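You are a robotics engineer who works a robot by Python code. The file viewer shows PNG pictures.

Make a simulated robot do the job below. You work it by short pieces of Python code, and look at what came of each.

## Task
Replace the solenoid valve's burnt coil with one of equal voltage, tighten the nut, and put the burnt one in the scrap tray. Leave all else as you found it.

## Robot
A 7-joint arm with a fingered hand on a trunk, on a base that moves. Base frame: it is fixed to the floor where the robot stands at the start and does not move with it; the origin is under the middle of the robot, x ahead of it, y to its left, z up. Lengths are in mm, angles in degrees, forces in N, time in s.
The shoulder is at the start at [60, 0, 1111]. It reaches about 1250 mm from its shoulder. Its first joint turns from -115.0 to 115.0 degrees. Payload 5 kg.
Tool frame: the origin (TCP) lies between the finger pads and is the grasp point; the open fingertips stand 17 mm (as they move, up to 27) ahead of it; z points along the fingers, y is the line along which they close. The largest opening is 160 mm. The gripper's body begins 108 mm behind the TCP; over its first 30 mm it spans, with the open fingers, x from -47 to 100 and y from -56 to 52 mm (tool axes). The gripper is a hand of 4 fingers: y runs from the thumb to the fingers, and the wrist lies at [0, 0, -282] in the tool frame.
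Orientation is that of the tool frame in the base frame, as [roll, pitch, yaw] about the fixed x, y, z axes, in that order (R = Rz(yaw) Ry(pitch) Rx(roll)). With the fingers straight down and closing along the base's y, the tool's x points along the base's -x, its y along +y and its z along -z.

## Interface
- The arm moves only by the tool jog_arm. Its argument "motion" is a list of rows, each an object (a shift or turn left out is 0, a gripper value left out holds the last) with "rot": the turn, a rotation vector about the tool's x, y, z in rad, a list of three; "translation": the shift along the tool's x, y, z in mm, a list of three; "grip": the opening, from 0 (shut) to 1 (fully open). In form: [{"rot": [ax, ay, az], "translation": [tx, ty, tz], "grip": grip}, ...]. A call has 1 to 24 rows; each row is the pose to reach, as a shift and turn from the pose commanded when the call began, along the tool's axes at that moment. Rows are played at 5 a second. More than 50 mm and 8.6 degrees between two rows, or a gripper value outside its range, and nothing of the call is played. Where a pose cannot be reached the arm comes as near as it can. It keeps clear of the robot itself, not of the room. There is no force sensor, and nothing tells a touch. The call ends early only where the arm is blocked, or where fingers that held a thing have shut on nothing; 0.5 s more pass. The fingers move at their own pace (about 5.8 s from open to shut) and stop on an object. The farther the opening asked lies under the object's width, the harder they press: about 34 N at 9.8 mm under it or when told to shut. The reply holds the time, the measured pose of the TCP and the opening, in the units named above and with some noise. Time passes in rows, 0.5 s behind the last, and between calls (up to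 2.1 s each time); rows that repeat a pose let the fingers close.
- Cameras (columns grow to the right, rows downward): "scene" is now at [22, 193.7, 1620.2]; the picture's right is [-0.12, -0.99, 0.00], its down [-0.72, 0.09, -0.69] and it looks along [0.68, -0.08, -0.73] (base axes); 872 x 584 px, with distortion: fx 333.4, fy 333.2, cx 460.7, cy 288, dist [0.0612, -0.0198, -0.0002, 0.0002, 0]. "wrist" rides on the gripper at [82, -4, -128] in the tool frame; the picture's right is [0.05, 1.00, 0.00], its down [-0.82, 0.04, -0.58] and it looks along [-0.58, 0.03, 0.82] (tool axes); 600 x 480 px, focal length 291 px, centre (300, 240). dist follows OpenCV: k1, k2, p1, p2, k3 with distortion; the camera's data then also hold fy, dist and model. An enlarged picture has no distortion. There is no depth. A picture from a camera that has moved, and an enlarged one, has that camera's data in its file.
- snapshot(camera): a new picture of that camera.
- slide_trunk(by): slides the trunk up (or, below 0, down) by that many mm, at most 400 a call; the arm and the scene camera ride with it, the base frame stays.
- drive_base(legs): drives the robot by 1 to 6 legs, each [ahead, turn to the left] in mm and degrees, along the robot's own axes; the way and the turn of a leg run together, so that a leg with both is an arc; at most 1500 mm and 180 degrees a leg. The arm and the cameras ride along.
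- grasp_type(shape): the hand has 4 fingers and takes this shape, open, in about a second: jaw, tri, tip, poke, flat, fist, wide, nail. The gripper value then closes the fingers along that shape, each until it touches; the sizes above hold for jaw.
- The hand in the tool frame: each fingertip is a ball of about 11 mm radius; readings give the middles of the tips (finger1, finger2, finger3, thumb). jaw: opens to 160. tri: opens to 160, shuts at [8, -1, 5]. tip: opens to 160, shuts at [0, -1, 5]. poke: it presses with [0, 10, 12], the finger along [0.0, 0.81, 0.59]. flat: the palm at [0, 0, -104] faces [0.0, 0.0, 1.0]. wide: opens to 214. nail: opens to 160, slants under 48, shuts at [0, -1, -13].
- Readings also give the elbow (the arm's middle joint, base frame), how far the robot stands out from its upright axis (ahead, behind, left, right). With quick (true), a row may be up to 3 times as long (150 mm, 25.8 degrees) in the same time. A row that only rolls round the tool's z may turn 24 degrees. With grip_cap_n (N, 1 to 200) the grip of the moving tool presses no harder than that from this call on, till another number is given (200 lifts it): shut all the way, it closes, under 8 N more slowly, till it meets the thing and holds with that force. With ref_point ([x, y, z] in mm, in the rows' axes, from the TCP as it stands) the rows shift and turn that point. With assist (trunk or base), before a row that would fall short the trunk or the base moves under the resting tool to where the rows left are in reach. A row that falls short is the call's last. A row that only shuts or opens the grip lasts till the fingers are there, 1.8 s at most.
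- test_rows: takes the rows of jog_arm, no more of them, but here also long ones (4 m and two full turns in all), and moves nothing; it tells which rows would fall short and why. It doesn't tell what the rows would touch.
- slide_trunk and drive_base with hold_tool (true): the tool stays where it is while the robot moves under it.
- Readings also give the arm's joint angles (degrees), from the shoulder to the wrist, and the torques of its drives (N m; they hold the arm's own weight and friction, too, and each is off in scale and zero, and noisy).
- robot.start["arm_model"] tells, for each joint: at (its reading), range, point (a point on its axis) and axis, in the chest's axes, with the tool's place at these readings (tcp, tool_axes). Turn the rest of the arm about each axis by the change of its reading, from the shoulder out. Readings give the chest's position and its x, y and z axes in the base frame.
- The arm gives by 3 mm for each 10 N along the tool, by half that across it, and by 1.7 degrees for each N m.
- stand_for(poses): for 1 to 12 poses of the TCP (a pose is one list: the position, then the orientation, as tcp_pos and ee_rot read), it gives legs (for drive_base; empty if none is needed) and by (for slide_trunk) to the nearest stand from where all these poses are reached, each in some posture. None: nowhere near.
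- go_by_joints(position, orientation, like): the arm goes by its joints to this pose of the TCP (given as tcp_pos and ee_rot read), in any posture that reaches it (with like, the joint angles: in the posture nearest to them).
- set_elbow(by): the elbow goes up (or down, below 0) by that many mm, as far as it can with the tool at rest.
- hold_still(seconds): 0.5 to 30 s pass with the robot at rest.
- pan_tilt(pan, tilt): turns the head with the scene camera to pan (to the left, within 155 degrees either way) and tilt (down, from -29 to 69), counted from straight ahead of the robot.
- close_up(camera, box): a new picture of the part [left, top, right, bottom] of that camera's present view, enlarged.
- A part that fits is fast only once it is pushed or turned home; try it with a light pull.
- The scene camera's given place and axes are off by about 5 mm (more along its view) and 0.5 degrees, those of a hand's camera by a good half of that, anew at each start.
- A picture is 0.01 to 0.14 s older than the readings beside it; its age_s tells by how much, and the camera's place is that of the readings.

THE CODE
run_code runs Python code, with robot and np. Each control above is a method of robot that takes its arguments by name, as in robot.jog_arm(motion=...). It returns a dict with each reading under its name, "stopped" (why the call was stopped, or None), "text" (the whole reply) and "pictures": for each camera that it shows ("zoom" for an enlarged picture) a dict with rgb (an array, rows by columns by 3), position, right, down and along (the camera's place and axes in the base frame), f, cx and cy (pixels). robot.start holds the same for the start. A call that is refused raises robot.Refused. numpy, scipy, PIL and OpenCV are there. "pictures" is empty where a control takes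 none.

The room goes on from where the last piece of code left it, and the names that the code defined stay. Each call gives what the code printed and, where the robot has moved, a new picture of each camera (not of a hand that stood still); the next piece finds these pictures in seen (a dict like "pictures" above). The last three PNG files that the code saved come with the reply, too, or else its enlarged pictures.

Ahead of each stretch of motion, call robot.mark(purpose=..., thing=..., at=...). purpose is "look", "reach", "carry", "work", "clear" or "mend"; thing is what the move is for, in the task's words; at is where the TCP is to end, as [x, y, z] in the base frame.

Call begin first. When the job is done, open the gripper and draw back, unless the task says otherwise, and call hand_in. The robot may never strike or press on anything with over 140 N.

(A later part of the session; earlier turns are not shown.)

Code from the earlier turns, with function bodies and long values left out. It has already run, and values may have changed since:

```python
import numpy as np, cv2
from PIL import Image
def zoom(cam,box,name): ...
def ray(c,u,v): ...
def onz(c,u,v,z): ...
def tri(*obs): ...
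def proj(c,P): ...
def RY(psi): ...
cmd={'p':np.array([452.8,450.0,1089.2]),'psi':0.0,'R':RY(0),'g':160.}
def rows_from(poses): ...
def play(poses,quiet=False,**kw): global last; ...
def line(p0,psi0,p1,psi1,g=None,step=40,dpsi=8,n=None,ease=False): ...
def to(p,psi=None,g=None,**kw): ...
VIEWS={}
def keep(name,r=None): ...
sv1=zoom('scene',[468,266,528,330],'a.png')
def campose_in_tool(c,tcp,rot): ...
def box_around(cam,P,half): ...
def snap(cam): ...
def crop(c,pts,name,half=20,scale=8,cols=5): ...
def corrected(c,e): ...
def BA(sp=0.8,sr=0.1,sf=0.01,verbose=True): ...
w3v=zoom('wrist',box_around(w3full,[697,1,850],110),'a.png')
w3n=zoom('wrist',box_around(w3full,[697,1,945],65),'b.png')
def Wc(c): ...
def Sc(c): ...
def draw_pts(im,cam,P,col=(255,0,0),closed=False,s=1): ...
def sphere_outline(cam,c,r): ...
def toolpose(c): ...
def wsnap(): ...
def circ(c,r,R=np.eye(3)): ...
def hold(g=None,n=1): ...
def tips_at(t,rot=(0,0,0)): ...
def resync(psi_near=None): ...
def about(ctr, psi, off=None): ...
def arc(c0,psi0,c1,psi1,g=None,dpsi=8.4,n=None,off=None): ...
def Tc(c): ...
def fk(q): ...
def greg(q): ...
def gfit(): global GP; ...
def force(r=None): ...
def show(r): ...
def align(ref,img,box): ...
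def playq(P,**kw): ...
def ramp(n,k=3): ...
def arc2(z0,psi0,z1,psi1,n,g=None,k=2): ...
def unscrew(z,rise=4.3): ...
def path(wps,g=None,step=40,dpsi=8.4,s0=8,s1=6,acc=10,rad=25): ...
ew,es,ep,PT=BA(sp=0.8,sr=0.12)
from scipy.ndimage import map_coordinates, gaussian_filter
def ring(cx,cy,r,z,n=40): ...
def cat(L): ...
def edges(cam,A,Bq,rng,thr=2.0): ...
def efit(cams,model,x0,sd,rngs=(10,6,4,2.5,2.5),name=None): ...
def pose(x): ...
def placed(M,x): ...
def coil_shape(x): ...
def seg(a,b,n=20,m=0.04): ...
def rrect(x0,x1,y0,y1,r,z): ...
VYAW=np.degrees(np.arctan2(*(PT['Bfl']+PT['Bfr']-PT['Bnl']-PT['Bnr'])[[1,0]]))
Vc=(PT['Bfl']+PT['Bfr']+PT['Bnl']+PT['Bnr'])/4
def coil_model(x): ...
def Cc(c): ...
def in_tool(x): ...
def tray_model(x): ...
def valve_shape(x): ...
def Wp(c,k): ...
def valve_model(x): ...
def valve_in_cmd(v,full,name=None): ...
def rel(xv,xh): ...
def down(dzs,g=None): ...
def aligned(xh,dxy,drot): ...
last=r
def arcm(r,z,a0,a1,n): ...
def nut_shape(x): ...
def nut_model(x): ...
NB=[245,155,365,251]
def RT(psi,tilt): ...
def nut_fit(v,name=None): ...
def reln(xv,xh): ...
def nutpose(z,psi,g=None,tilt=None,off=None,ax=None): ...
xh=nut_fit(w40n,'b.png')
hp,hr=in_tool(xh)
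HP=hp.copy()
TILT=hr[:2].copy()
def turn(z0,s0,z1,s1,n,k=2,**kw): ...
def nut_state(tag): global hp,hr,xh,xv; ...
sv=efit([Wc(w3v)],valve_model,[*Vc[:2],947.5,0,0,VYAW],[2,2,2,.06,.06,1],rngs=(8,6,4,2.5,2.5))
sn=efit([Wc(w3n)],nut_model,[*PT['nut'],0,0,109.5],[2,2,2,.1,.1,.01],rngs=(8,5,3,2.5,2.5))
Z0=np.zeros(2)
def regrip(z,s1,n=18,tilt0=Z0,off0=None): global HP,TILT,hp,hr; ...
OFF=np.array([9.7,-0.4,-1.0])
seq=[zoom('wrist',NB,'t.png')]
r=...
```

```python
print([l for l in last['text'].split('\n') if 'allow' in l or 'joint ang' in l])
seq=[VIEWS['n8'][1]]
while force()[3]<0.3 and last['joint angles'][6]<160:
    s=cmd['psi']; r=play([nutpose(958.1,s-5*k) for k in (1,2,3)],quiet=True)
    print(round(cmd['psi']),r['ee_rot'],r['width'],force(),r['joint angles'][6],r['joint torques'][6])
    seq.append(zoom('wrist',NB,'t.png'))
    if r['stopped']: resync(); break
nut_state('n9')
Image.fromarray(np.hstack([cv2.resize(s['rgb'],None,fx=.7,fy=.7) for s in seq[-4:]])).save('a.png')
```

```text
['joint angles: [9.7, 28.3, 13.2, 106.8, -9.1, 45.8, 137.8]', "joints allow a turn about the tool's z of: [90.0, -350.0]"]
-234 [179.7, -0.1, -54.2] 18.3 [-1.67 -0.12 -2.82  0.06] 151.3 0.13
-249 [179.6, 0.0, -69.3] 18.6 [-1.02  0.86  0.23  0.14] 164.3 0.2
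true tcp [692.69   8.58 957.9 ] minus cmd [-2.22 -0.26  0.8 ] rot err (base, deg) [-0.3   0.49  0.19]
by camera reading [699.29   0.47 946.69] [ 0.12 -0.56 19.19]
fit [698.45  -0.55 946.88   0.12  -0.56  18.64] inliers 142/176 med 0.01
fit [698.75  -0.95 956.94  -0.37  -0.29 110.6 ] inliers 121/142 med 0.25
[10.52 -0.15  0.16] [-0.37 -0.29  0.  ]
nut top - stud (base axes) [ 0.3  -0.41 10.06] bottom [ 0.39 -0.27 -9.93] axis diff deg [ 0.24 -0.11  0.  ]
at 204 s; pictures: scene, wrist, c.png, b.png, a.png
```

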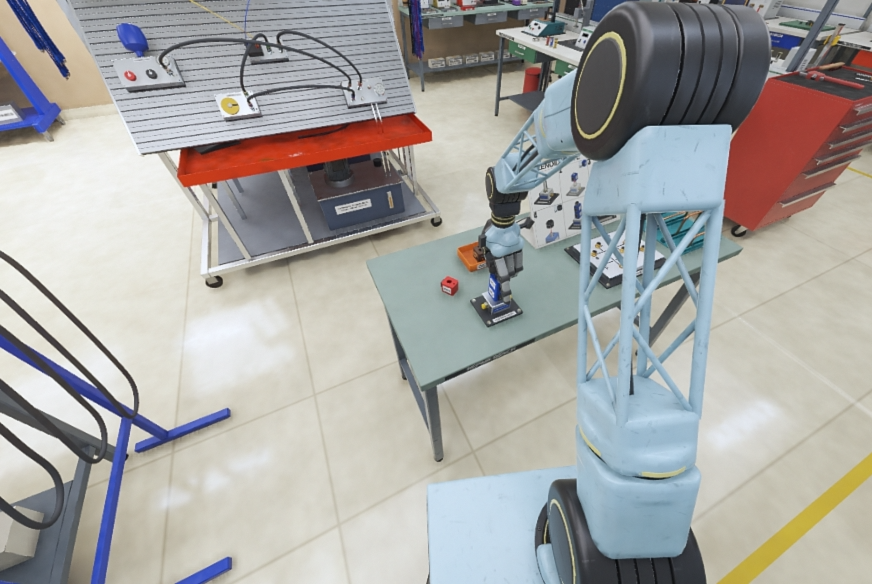

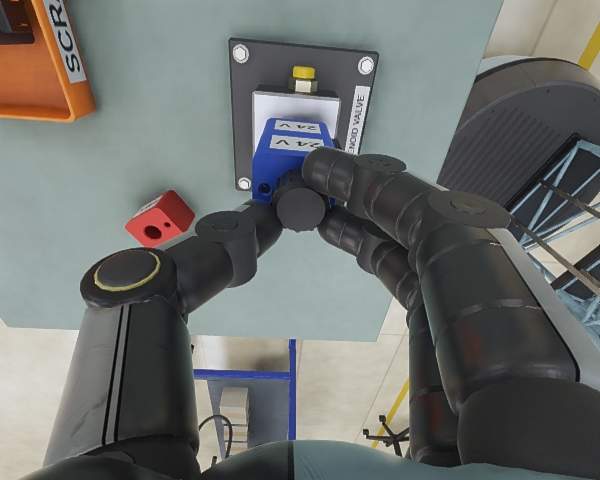

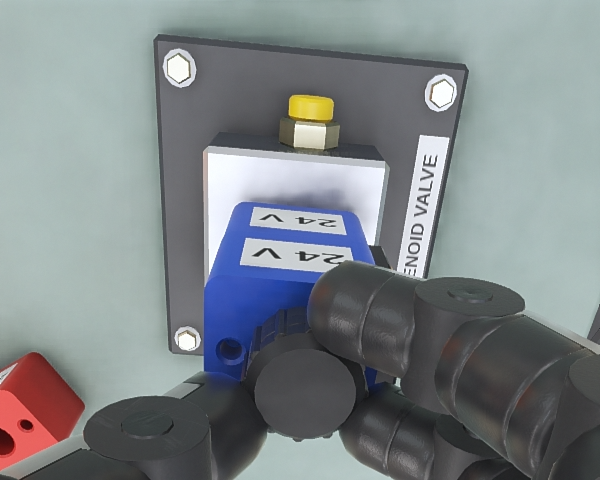

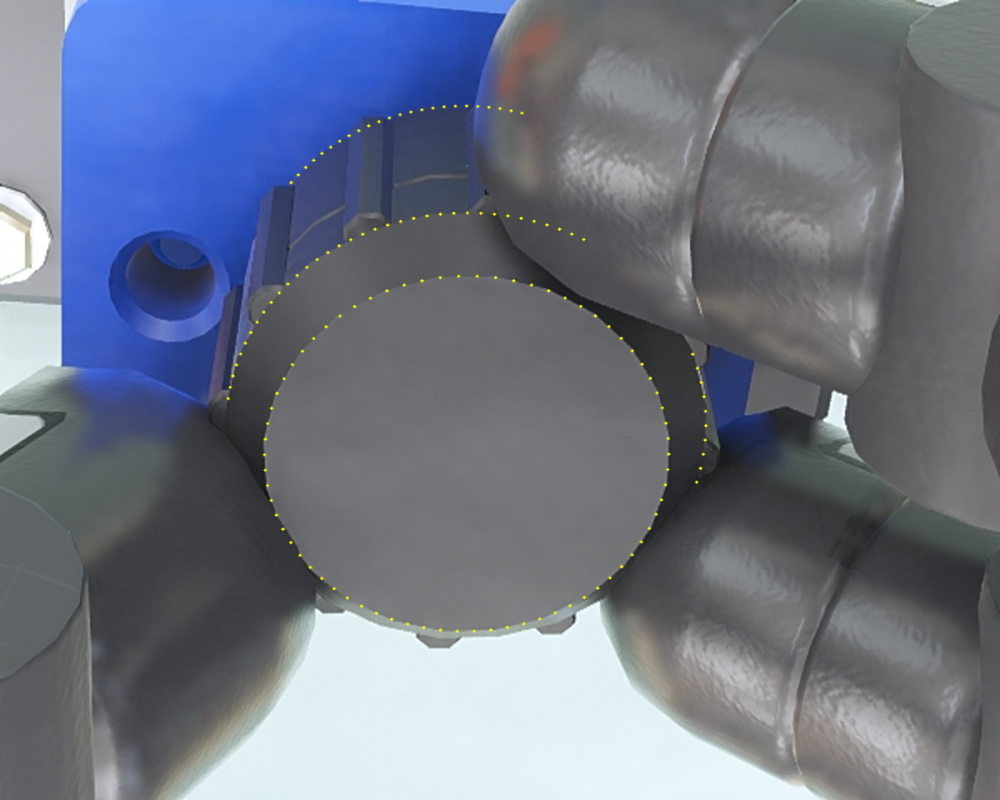

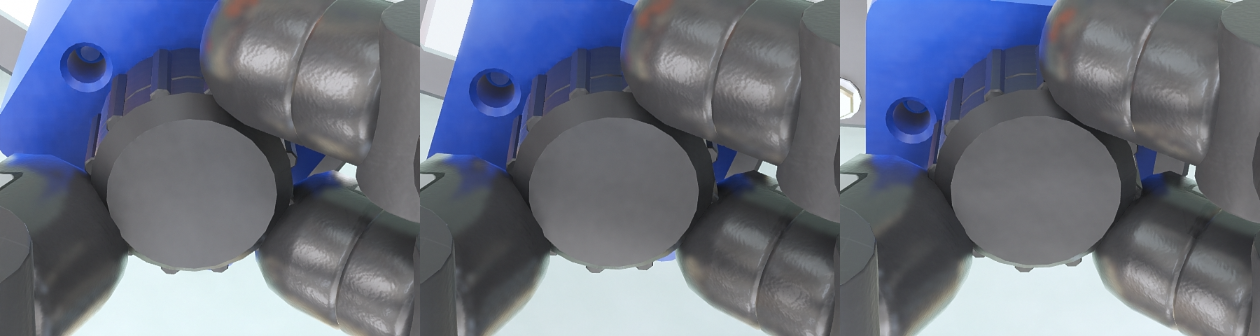

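```python
AX=np.array([698.8,-0.1]); OFF=np.array([9.5,-0.4,-1.0])
regrip(957.3,-110,8)
nut_state('n10')
robot.mark(purpose='work',thing='nut',at=[float(v) for v in nutpose(957,-160)[0]])
seq=[VIEWS['n10'][1]]
for i in range(2):
    s=cmd['psi']; r=play([nutpose(957.0,s-5*k) for k in (1,2,3)],quiet=True)
    print(round(cmd['psi']),r['tcp_pos'],r['ee_rot'],r['width'],force(),r['joint angles'][6],r['joint torques'][6])
    seq.append(zoom('wrist',NB,'t.png'))
    if r['stopped']: resync(); break
    if force()[3]>0.45: break
nut_state('n11')
Image.fromarray(np.hstack([cv2.resize(s['rgb'],None,fx=.8,fy=.8) for s in seq[-4:]])).save('a.png')
```

```text
t 208.9 stopped None tcp [694.9, -8.9, 955.7] rot [179.7, 0.1, 69.9] w 18.6 | cmd [695.93  -9.16 956.3 ] -110
  q [31.2, 34.2, 40.3, 106.1, -28.4, 50.0, 43.2] F,Tz [-2.7   4.06 -3.55 -0.01] tau7 0.05 
  tips [[29.5, 4.4, 3.8], [-0.7, 23.2, 6.7], [-29.7, 109.7, -2.4], [0.1, -22.1, 3.1]] chest [-0.4, 1.1, 1110.6]
true tcp [693.96  -6.9  955.64] minus cmd [-1.97  2.26 -0.66] rot err (base, deg) [-0.16 -0.2  -0.21]
by camera reading [698.92  -2.05 948.17] [ 0.22  0.13 19.59]
fit [699.39  -2.37 947.28   0.22   0.14  19.57] inliers 119/176 med 0.24
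fit [ 700.07    1.81  962.76    5.94   -1.01 -110.  ] inliers 61/142 med 0.49
[11.72  0.14 -6.46] [ 5.94 -1.01 -0.  ]
nut top - stud (base axes) [ 0.67  4.18 15.48] bottom [ 2.5   3.14 -4.41] axis diff deg [-5.44  3.14 -0.32]
-125 [688.8, -7.9, 956.9] [-179.6, 0.3, 55.2] 12.9 [-9.02  1.57 -5.33  0.16] 55.1 0.22
-140 [686.2, -7.0, 955.8] [179.9, 0.0, 40.7] 11.2 [-10.72  -0.06  -5.97   0.29] 67.6 0.35
true tcp [687.03  -5.72 956.22] minus cmd [-4.75  0.79  0.22] rot err (base, deg) [-0.11 -0.08  0.83]
by camera reading [701.83  -0.74 947.28] [ 0.13  0.05 18.55]
fit [703.68  -1.18 947.62   0.12   0.04  18.4 ] inliers 106/176 med 0.26
fit [ 701.3     1.7   963.76    8.85   -1.5  -140.  ] inliers 40/142 med 0.67
[12.58 -0.17 -7.76] [ 8.85 -1.5  -0.  ]
nut top - stud (base axes) [-2.38  2.88 16.14] bottom [-0.8   0.19 -3.62] axis diff deg [-4.61  7.81 -0.7 ]
at 211 s; pictures: scene, wrist, c.png, b.png, a.png
```

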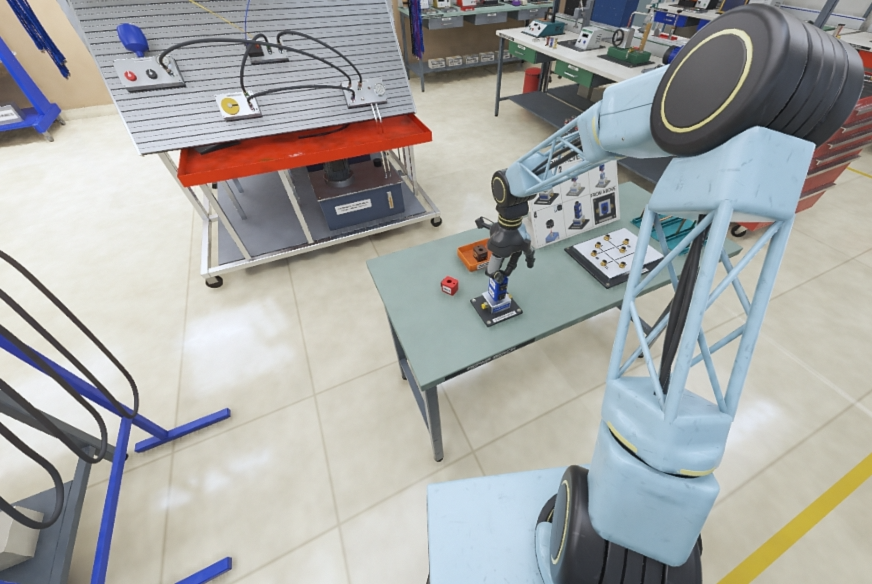

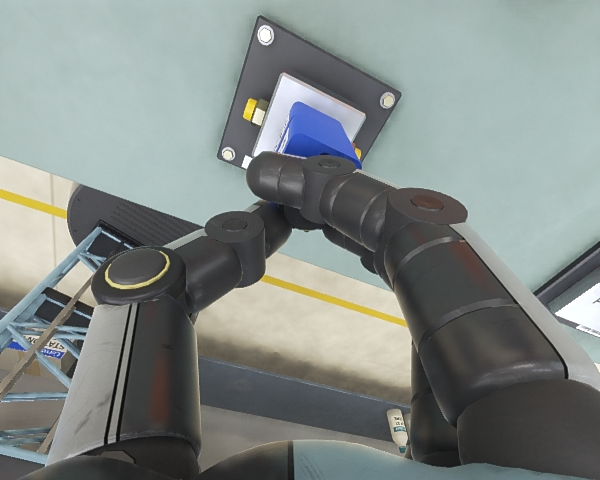

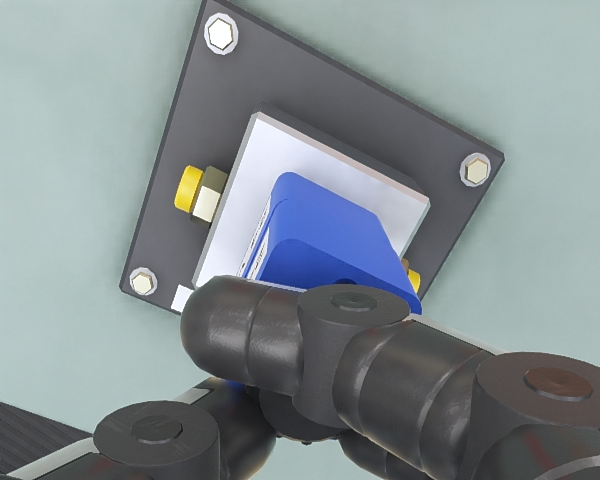

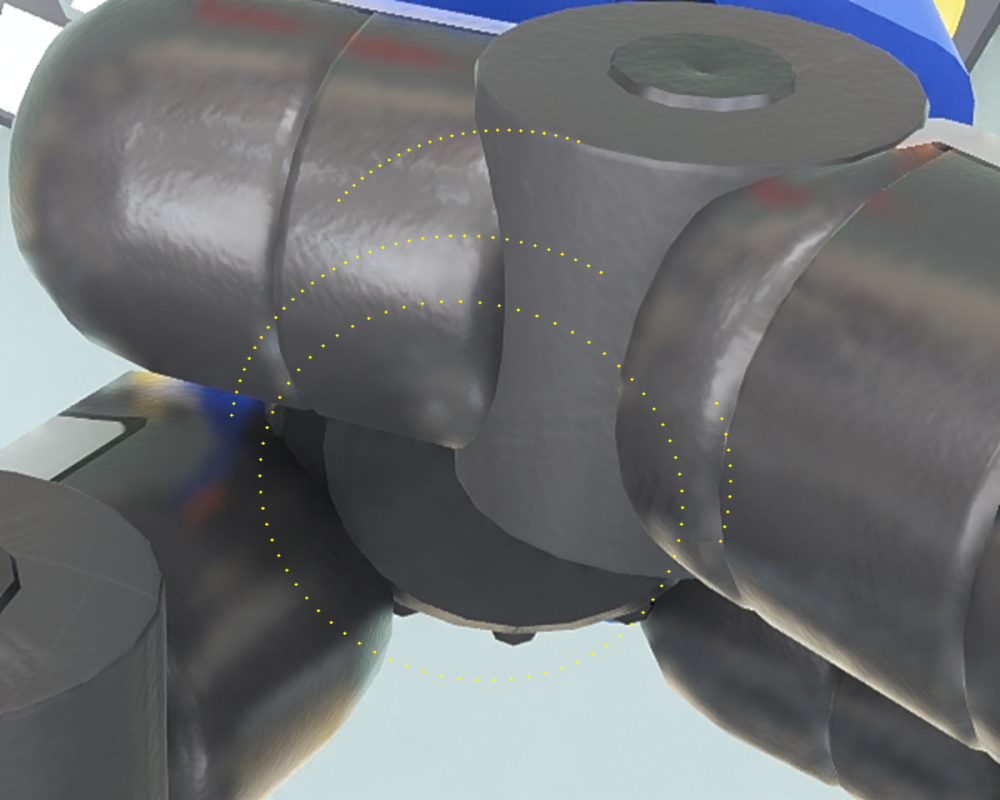

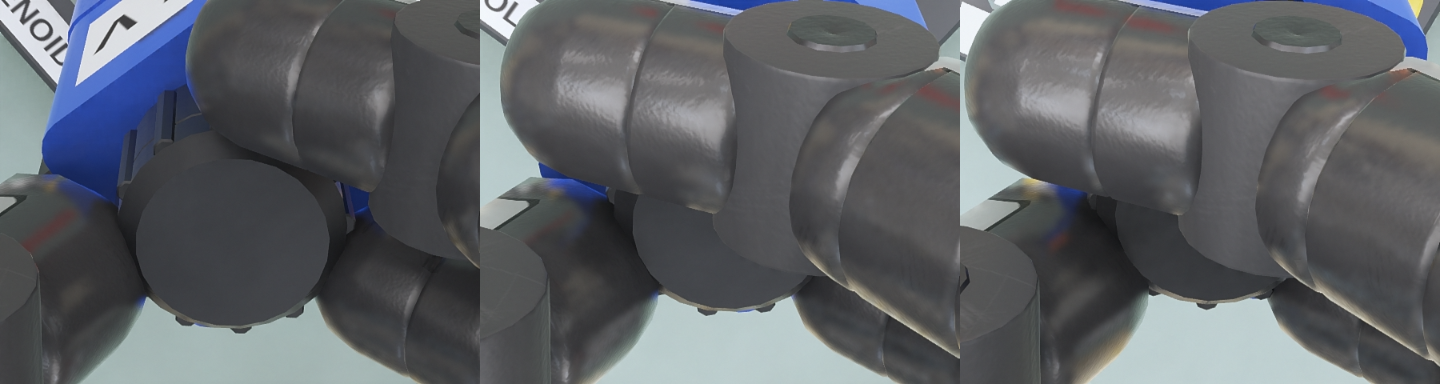

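```python
print(last['fingertips'])
OFF=np.array([12.0,-0.4,-1.2]); AX=np.array([699.0,-1.0])
robot.mark(purpose='mend',thing='nut',at=[float(v) for v in nutpose(957.3,-115,off=OFF)[0]])
s=cmd['psi']; o1=np.array([7.0,-0.4,-1.0])
P=[nutpose(957.3,s,g=48,off=o1)]*2+[nutpose(957.3,s+25*k/3,off=o1+(OFF-o1)*k/3) for k in (1,2,3)]
r=play(P[:2])
if np.array(r['fingertips'])[0,1]<25: r=robot.hold_still(seconds=1.0); last=r; show(r)
assert np.array(r['fingertips'])[0,1]>25
r=play(P[2:]); HP=OFF.copy(); hp=OFF.copy(); hr=np.zeros(3)
nut_state('n12')
```

```text
[[29.5, -14.1, -4.9], [0.3, 21.8, 5.5], [-29.5, 93.6, 4.5], [0.0, -15.8, 1.8]]
t 211.9 stopped None tcp [690.9, -5.6, 957.8] rot [179.9, 0.0, 40.5] w 17.4 | cmd [693.89  -5.81 956.3 ] -140
  q [25.4, 31.6, 32.3, 106.5, -22.2, 48.2, 67.7] F,Tz [-5.17  0.04 -1.31  0.06] tau7 0.13 
  tips [[30.3, -12.4, -4.6], [-0.3, 25.2, 6.0], [-29.6, 95.0, 5.1], [0.0, -23.3, 3.7]] chest [0.4, 1.6, 1110.7]
t 213.0 stopped None tcp [695.0, -4.6, 956.4] rot [179.8, -0.1, 40.0] w 49.5 | cmd [693.89  -5.81 956.3 ] -140
  q [25.1, 31.8, 32.1, 106.2, -22.3, 48.1, 68.1] F,Tz [-0.04  0.52  0.06  0.06] tau7 0.13 
  tips [[29.4, 35.3, 6.8], [0.0, 35.4, 7.0], [-30.8, 125.1, -15.2], [-0.2, -37.1, 4.0]] chest [0.7, 0.3, 1110.3]
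t 214.2 stopped None tcp [693.8, -10.9, 958.2] rot [179.7, -0.1, 65.1] w 49.0 | cmd [694.29 -12.04 956.1 ] -115.0
  q [30.2, 33.5, 38.5, 106.3, -27.1, 49.4, 46.5] F,Tz [-0.16 -0.22 -0.02  0.04] tau7 0.11 
  tips [[29.4, 35.3, 6.8], [0.2, 35.1, 6.2], [-30.8, 125.1, -15.2], [-0.2, -37.1, 4.0]] chest [0.7, 0.2, 1110.5]
true tcp [692.15 -10.71 956.24] minus cmd [-2.14  1.33  0.14] rot err (base, deg) [-0.19 -0.21  0.19]
by camera reading [699.15  -1.14 947.38] [ 0.25  0.14 19.2 ]
fit [698.45  -1.74 946.94   0.25   0.15  19.19] inliers 115/176 med 0.23
fit [ 698.92   -1.61  957.12   -0.41   -0.03 -115.  ] inliers 129/142 med 0.25
[11.42 -0.22 -1.02] [-0.41 -0.03  0.  ]
nut top - stud (base axes) [ 0.47  0.13 10.18] bottom [ 0.33  0.18 -9.82] axis diff deg [ 0.15  0.05 -0.  ]
at 214 s; pictures: scene, wrist, c.png, b.png
```

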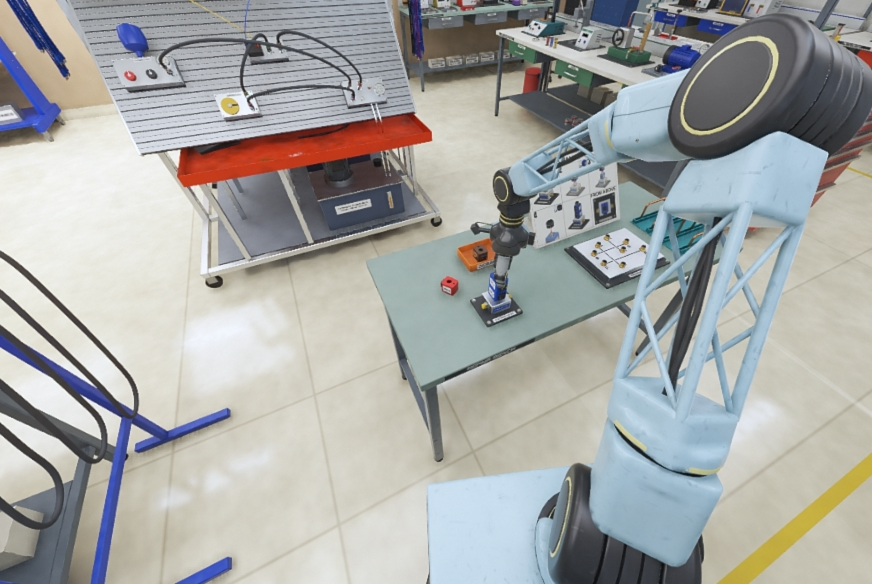

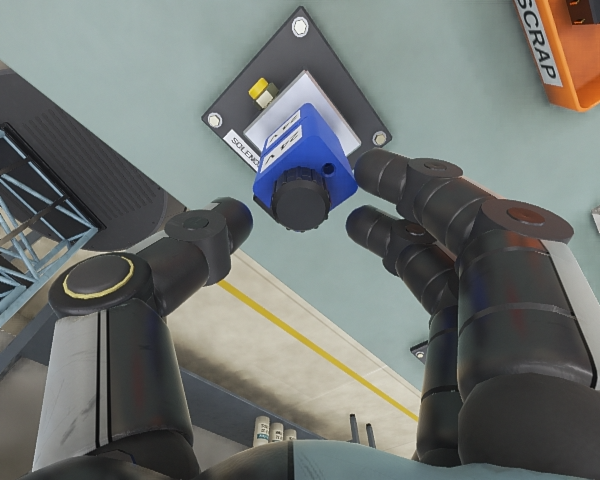

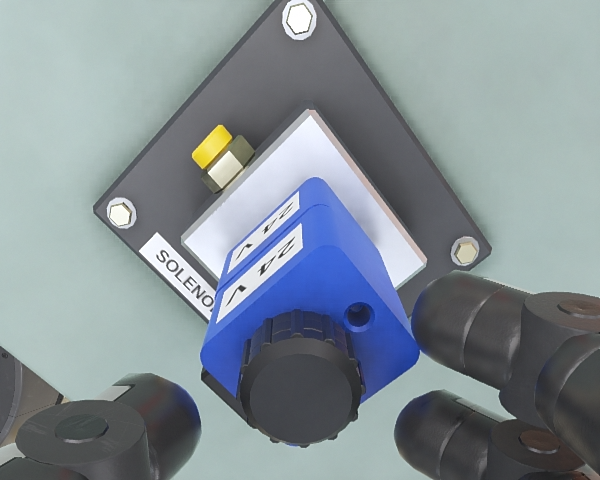

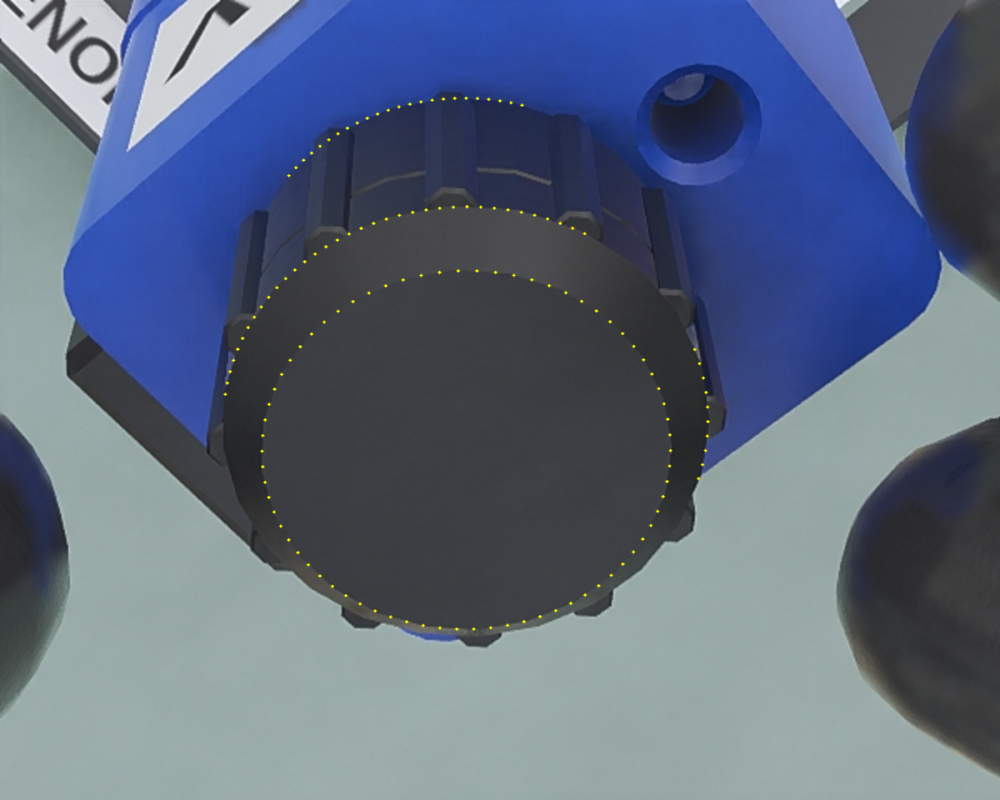

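```python
def rib_angle(v,x,cam=None):
    c=cam or Cc(v); p,R=pose(x); t=np.radians(np.arange(-30,30,0.5)); g=cv2.cvtColor(v['rgb'],cv2.COLOR_RGB2GRAY).astype(float)
    b=v['rgb'][...,2].astype(float)
    P=np.stack([15.1*np.cos(t),15.1*np.sin(t),0*t-3.2],1)@R.T+p; uv=proj(c,P); I=map_coordinates(b,[uv[:,1],uv[:,0]],order=1)
    ph=np.degrees(np.angle(np.sum(-(I-I.mean())*np.exp(12j*t))))/12
    return ph
def nut_torque():
    f=force(); rr=(cmd['R']@hp)/1000; return f[3]-(rr[0]*f[1]-rr[1]*f[0])
def quick_state():
    global hp,hr,xh
    v=zoom('wrist',NB,'b.png'); hr=np.zeros(3)
    xh=efit([Cc(v)],nut_model,[*(cmd['p']+cmd['R']@hp),0,0,cmd['psi']],[2,2,.5,.2,.2,.01],rngs=(18,12,8,5,3,2.5),name='b.png'); hp,hr=in_tool(xh)
    ph=rib_angle(v,xh); yaw=last['ee_rot'][2]
    print('psi',cmd['psi'],'yaw',yaw,'nut in tool',hp,'rib in hand',round(ph,1),'rib abs',round((ph+yaw)%30,1),'F',force(),'T nut',round(nut_torque(),2),'tips',np.array(last['fingertips'])[[0,1,3]].tolist())
    return v
AX=xh[:2].copy(); HP=np.array([11.9,-0.3,-1.0])
seq=[quick_state()]
robot.mark(purpose='work',thing='nut',at=[float(v) for v in nutpose(957,-145)[0]])
r=play([nutpose(957.1,-115,g=44),nutpose(957.1,-115,g=0)],quiet=True); seq.append(quick_state())
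for i in range(2):
    s=cmd['psi']; r=play([nutpose(956.7,s-4*k) for k in (1,2,3)],quiet=True)
    if r['stopped']: resync(); break
    seq.append(quick_state())
    if nut_torque()>0.45 or abs(hp[0]-12)>3: break
Image.fromarray(np.hstack([cv2.resize(s['rgb'],None,fx=.7,fy=.7) for s in seq[-4:]])).save('a.png')
```

```text
fit [ 698.92   -1.59  957.16   -0.33   -0.   -115.  ] inliers 131/142 med 0.23
psi -115.0 yaw 65.1 nut in tool [11.43 -0.22 -1.06] rib in hand 6.3 rib abs 11.4 F [-0.16 -0.22 -0.02  0.04] T nut 0.04 tips [[29.4, 35.3, 6.8], [0.2, 35.1, 6.2], [-0.2, -37.1, 4.0]]
fit [ 698.81   -1.14  958.5    -0.24    0.04 -115.  ] inliers 130/142 med 0.24
psi -115 yaw 64.9 nut in tool [12.28 -0.6  -2.4 ] rib in hand 6.8 rib abs 11.7 F [-2.13 -0.55 -5.52 -0.01] T nut -0.03 tips [[30.2, 13.6, 4.4], [0.5, 18.0, 5.6], [0.0, -21.2, 2.5]]
fit [ 699.01   -0.89  958.1     0.02   -0.01 -127.  ] inliers 126/142 med 0.25
psi -127 yaw 53.8 nut in tool [12.53 -0.66 -2.4 ] rib in hand 11.0 rib abs 4.8 F [-2.09  0.82 -4.78  0.34] T nut 0.31 tips [[30.1, 11.5, 5.5], [0.5, 18.0, 5.6], [0.0, -21.2, 2.5]]
fit [ 699.21   -1.05  958.22    0.02    0.1  -139.  ] inliers 123/142 med 0.25
psi -139 yaw 42.2 nut in tool [12.49 -0.53 -2.52] rib in hand -12.3 rib abs 29.9 F [-5.39  0.62 -4.51  0.6 ] T nut 0.54 tips [[30.1, 11.5, 5.5], [-0.8, 18.7, 5.3], [0.0, -21.2, 2.5]]
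at 219 s; pictures: scene, wrist, b.png, a.png
```

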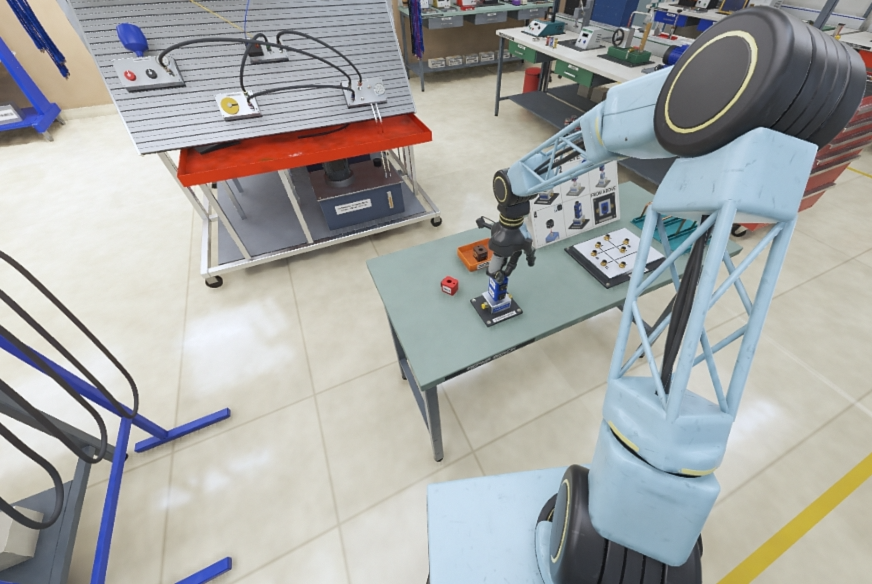

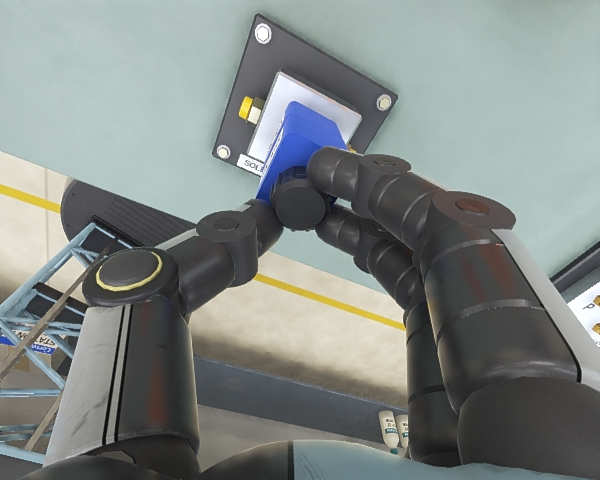

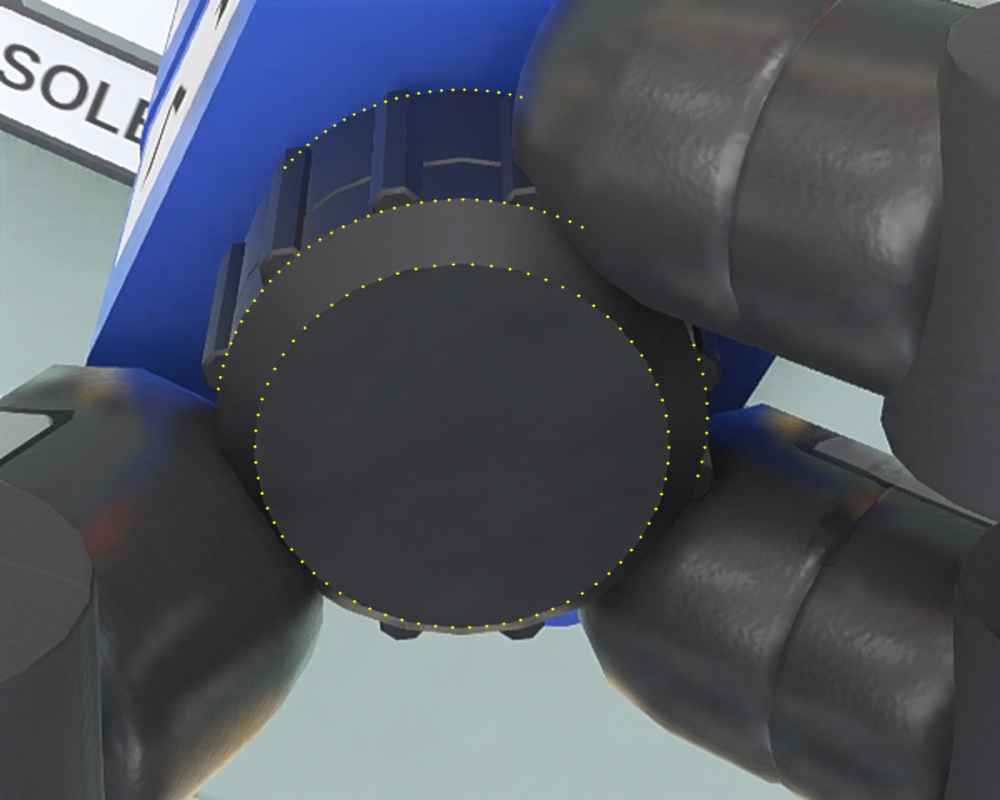

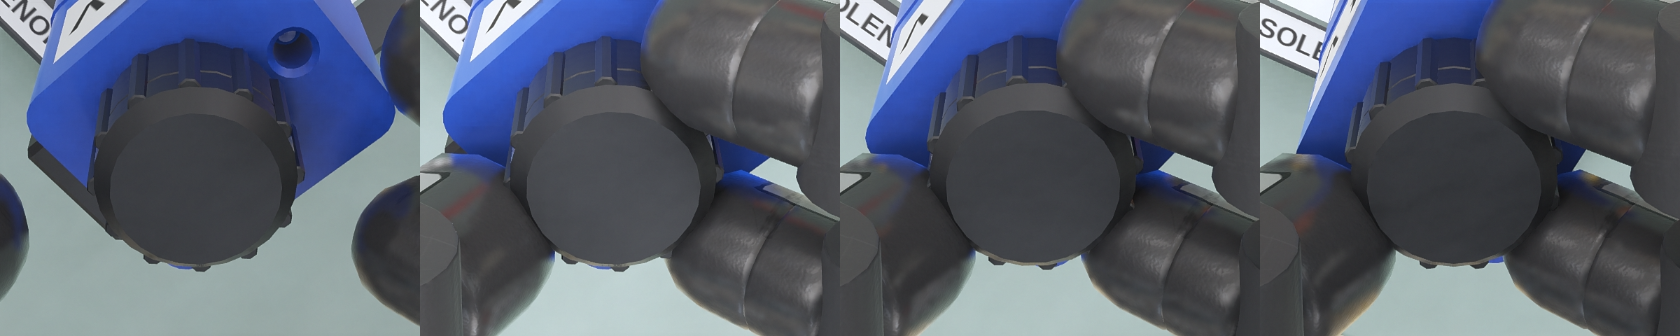

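```python
ph0=rib_angle(w3n,sn,Wc(w3n)); print('rib abs at start',(ph0+109.5)%30)
AX=AX+[-0.8,0]
robot.mark(purpose='work',thing='nut',at=[float(v) for v in nutpose(956.5,cmd['psi']-12)[0]])
s=cmd['psi']; r=play([nutpose(956.5,s-4*k) for k in (1,2,3)],quiet=True)
if r['stopped']: resync()
seq.append(quick_state())
```

```text
rib abs at start 19.401789214030714
fit [ 697.58   -1.89  958.07   -0.04    0.05 -151.  ] inliers 122/142 med 0.25
psi -151 yaw 30.0 nut in tool [11.29 -0.31 -2.57] rib in hand -0.4 rib abs 29.6 F [ 0.43  4.07 -3.53  0.64] T nut 0.6 tips [[29.6, 10.1, 3.8], [0.5, 19.2, 6.3], [0.0, -21.2, 2.5]]
at 220 s; pictures: scene, wrist, b.png
```

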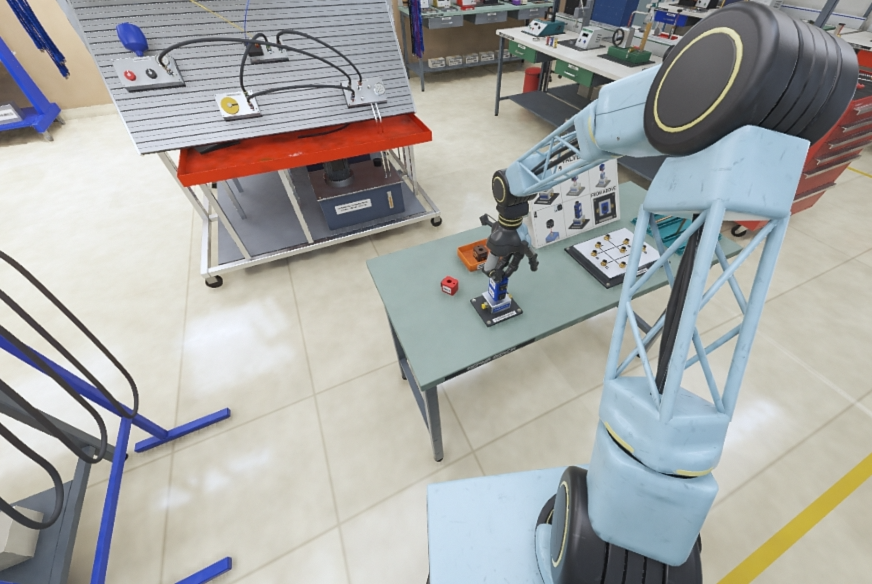

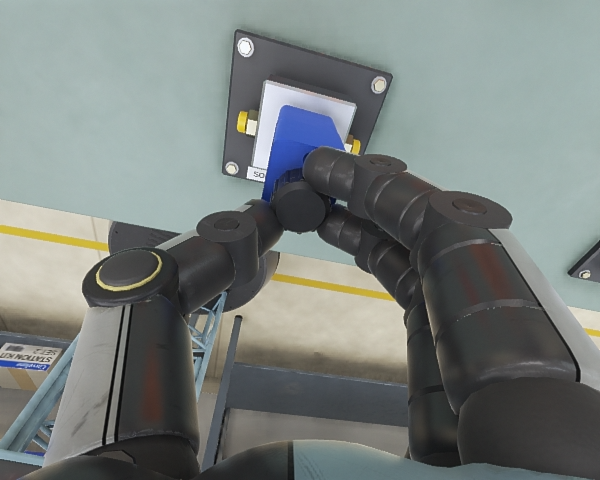

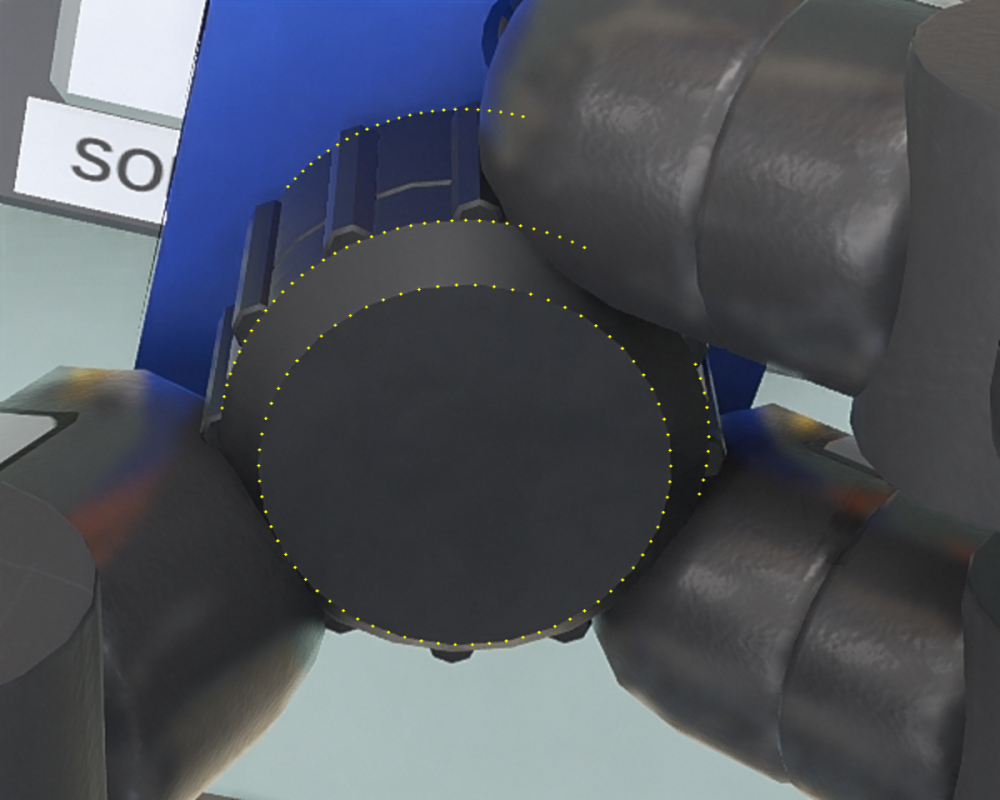

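```python
robot.mark(purpose='clear',thing='nut',at=[610.,-50.,1100.])
r=play(hold(52),quiet=True)
T=np.array(r['fingertips']); print(T.tolist()); assert T[0,1]>28 and T[1,1]>28 and T[3,1]<-30
r=play(path([(cmd['p']+[0,0,70],cmd['psi']),([610,-50,1100],cmd['psi'])],g=160,step=14,s0=6,s1=4,acc=4,rad=30))
f=wsnap()
sE=zoom('scene',[420,220,560,340],'a.png'); sF=zoom('scene',[468,266,528,330],'b.png')
im,d=align(sv1,sF,(380,330,660,540)); print(d)
big=cv2.resize(np.hstack([sv1['rgb'][15:340,335:545],im[15:340,335:545]]),None,fx=2.6,fy=2.6,interpolation=cv2.INTER_CUBIC)
cv2.line(big,(0,44),(big.shape[1],44),(255,0,0),1); Image.fromarray(big).save('c.png')
```

```text
[[29.9, 37.6, 7.4], [-0.1, 35.7, 5.8], [-29.6, 125.6, -14.9], [-0.4, -38.9, 3.9]]
t 226.0 stopped None tcp [610.7, -50.5, 1101.3] rot [180.0, 0.1, 29.1] w 159.8 | cmd [ 610.  -50. 1100.] -151.0
  q [34.5, 13.1, 33.5, 110.9, -8.5, 58.5, 63.8] F,Tz [ 0.13  0.22 -0.23  0.03] tau7 0.11 
  tips [[30.2, 89.9, 5.7], [-0.1, 91.5, 5.6], [-29.6, 125.6, -14.9], [-0.3, -92.7, 4.3]] chest [0.6, 0.2, 1110.0]
true tcp [ 608.56  -50.57 1100.23] minus cmd [-1.44 -0.57  0.23] rot err (base, deg) [-0.05  0.08  0.02]
[-0.69 -1.17]
at 226 s; pictures: scene, wrist, a.png, b.png, c.png
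```

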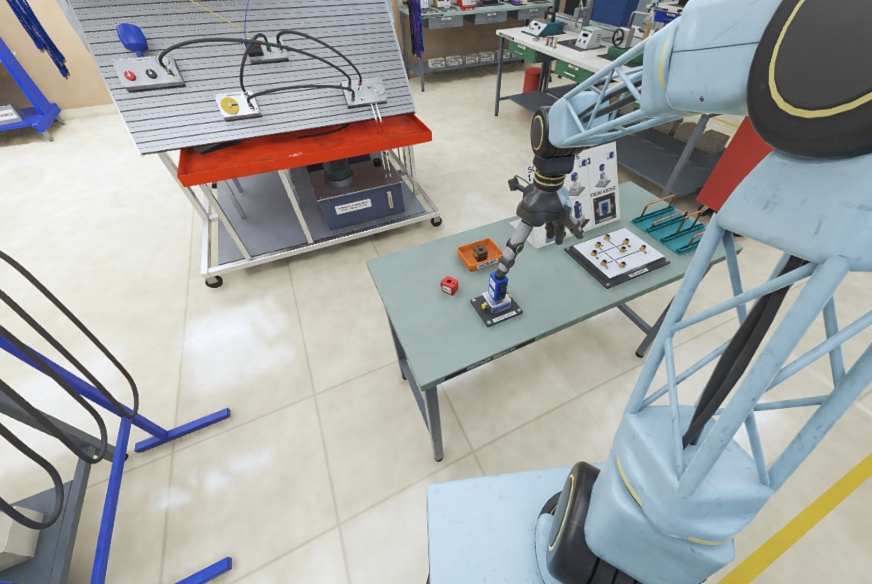

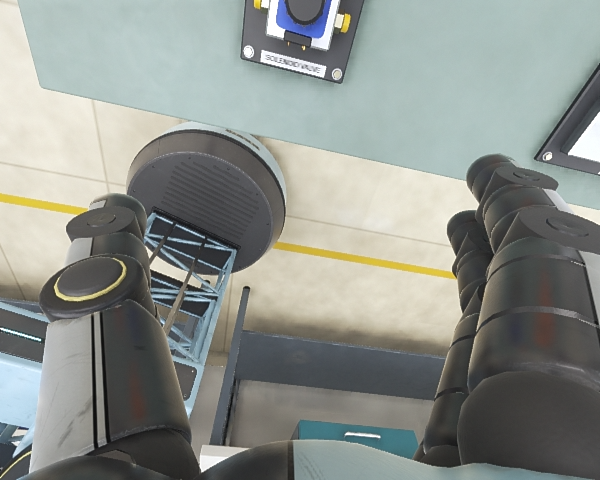

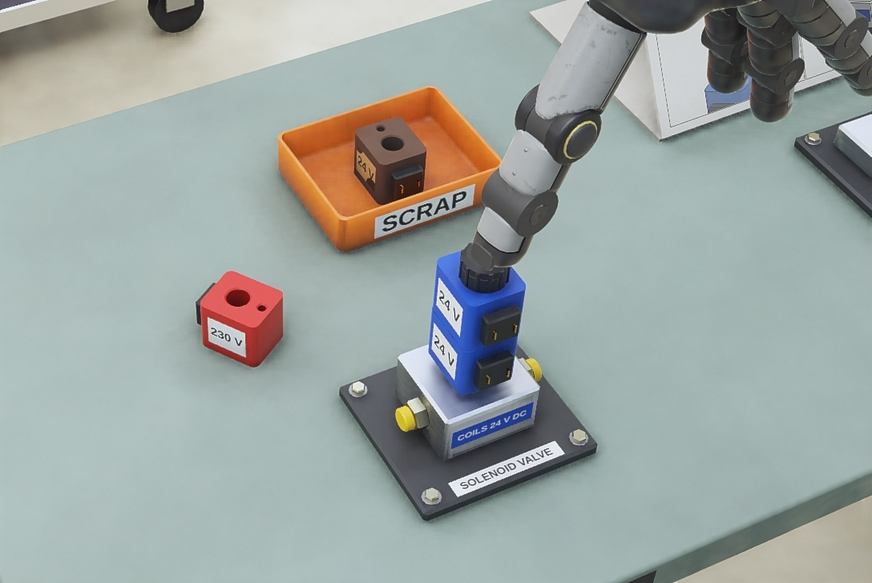

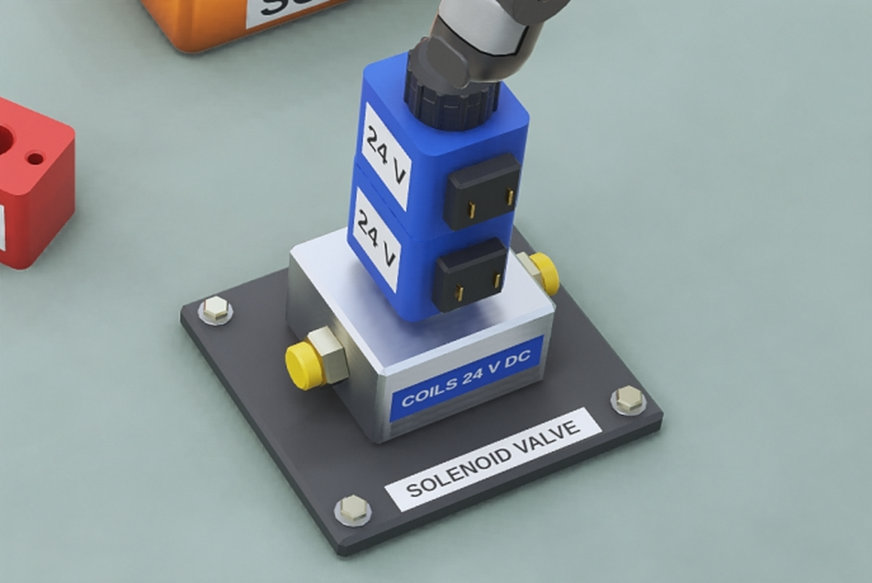

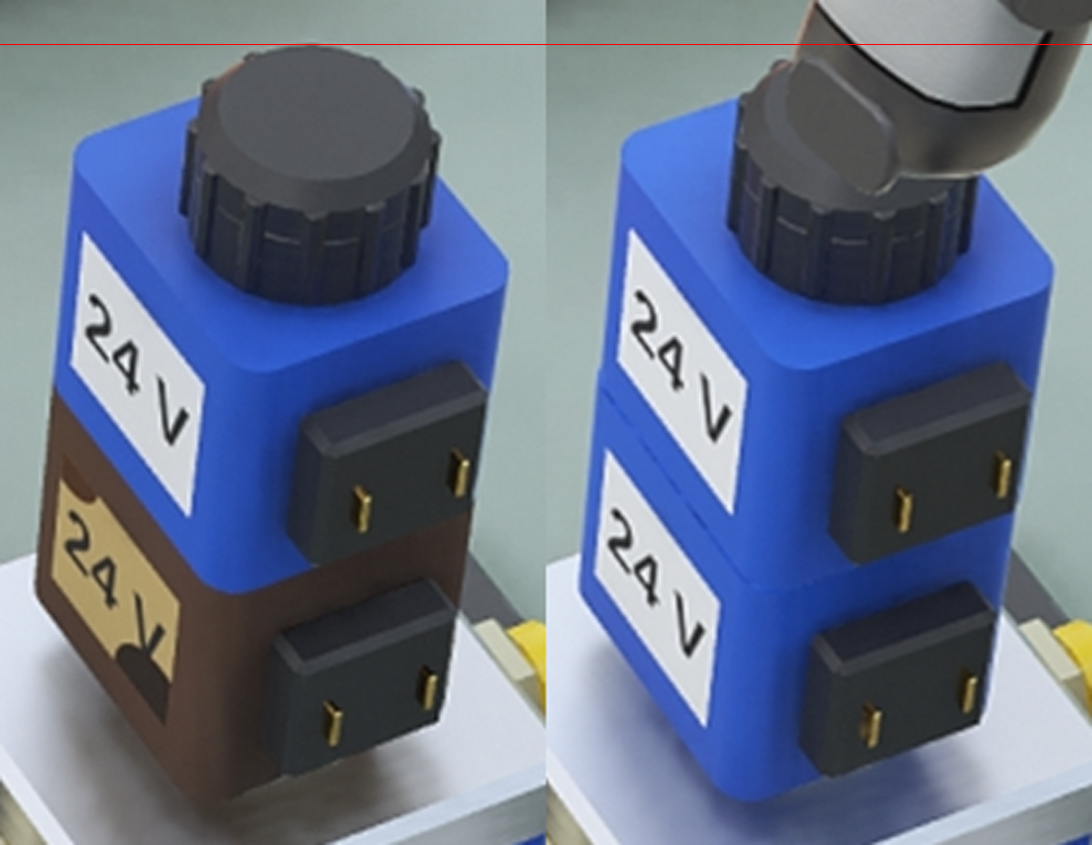

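Request:
hand_in()

```text
Handed in.
```

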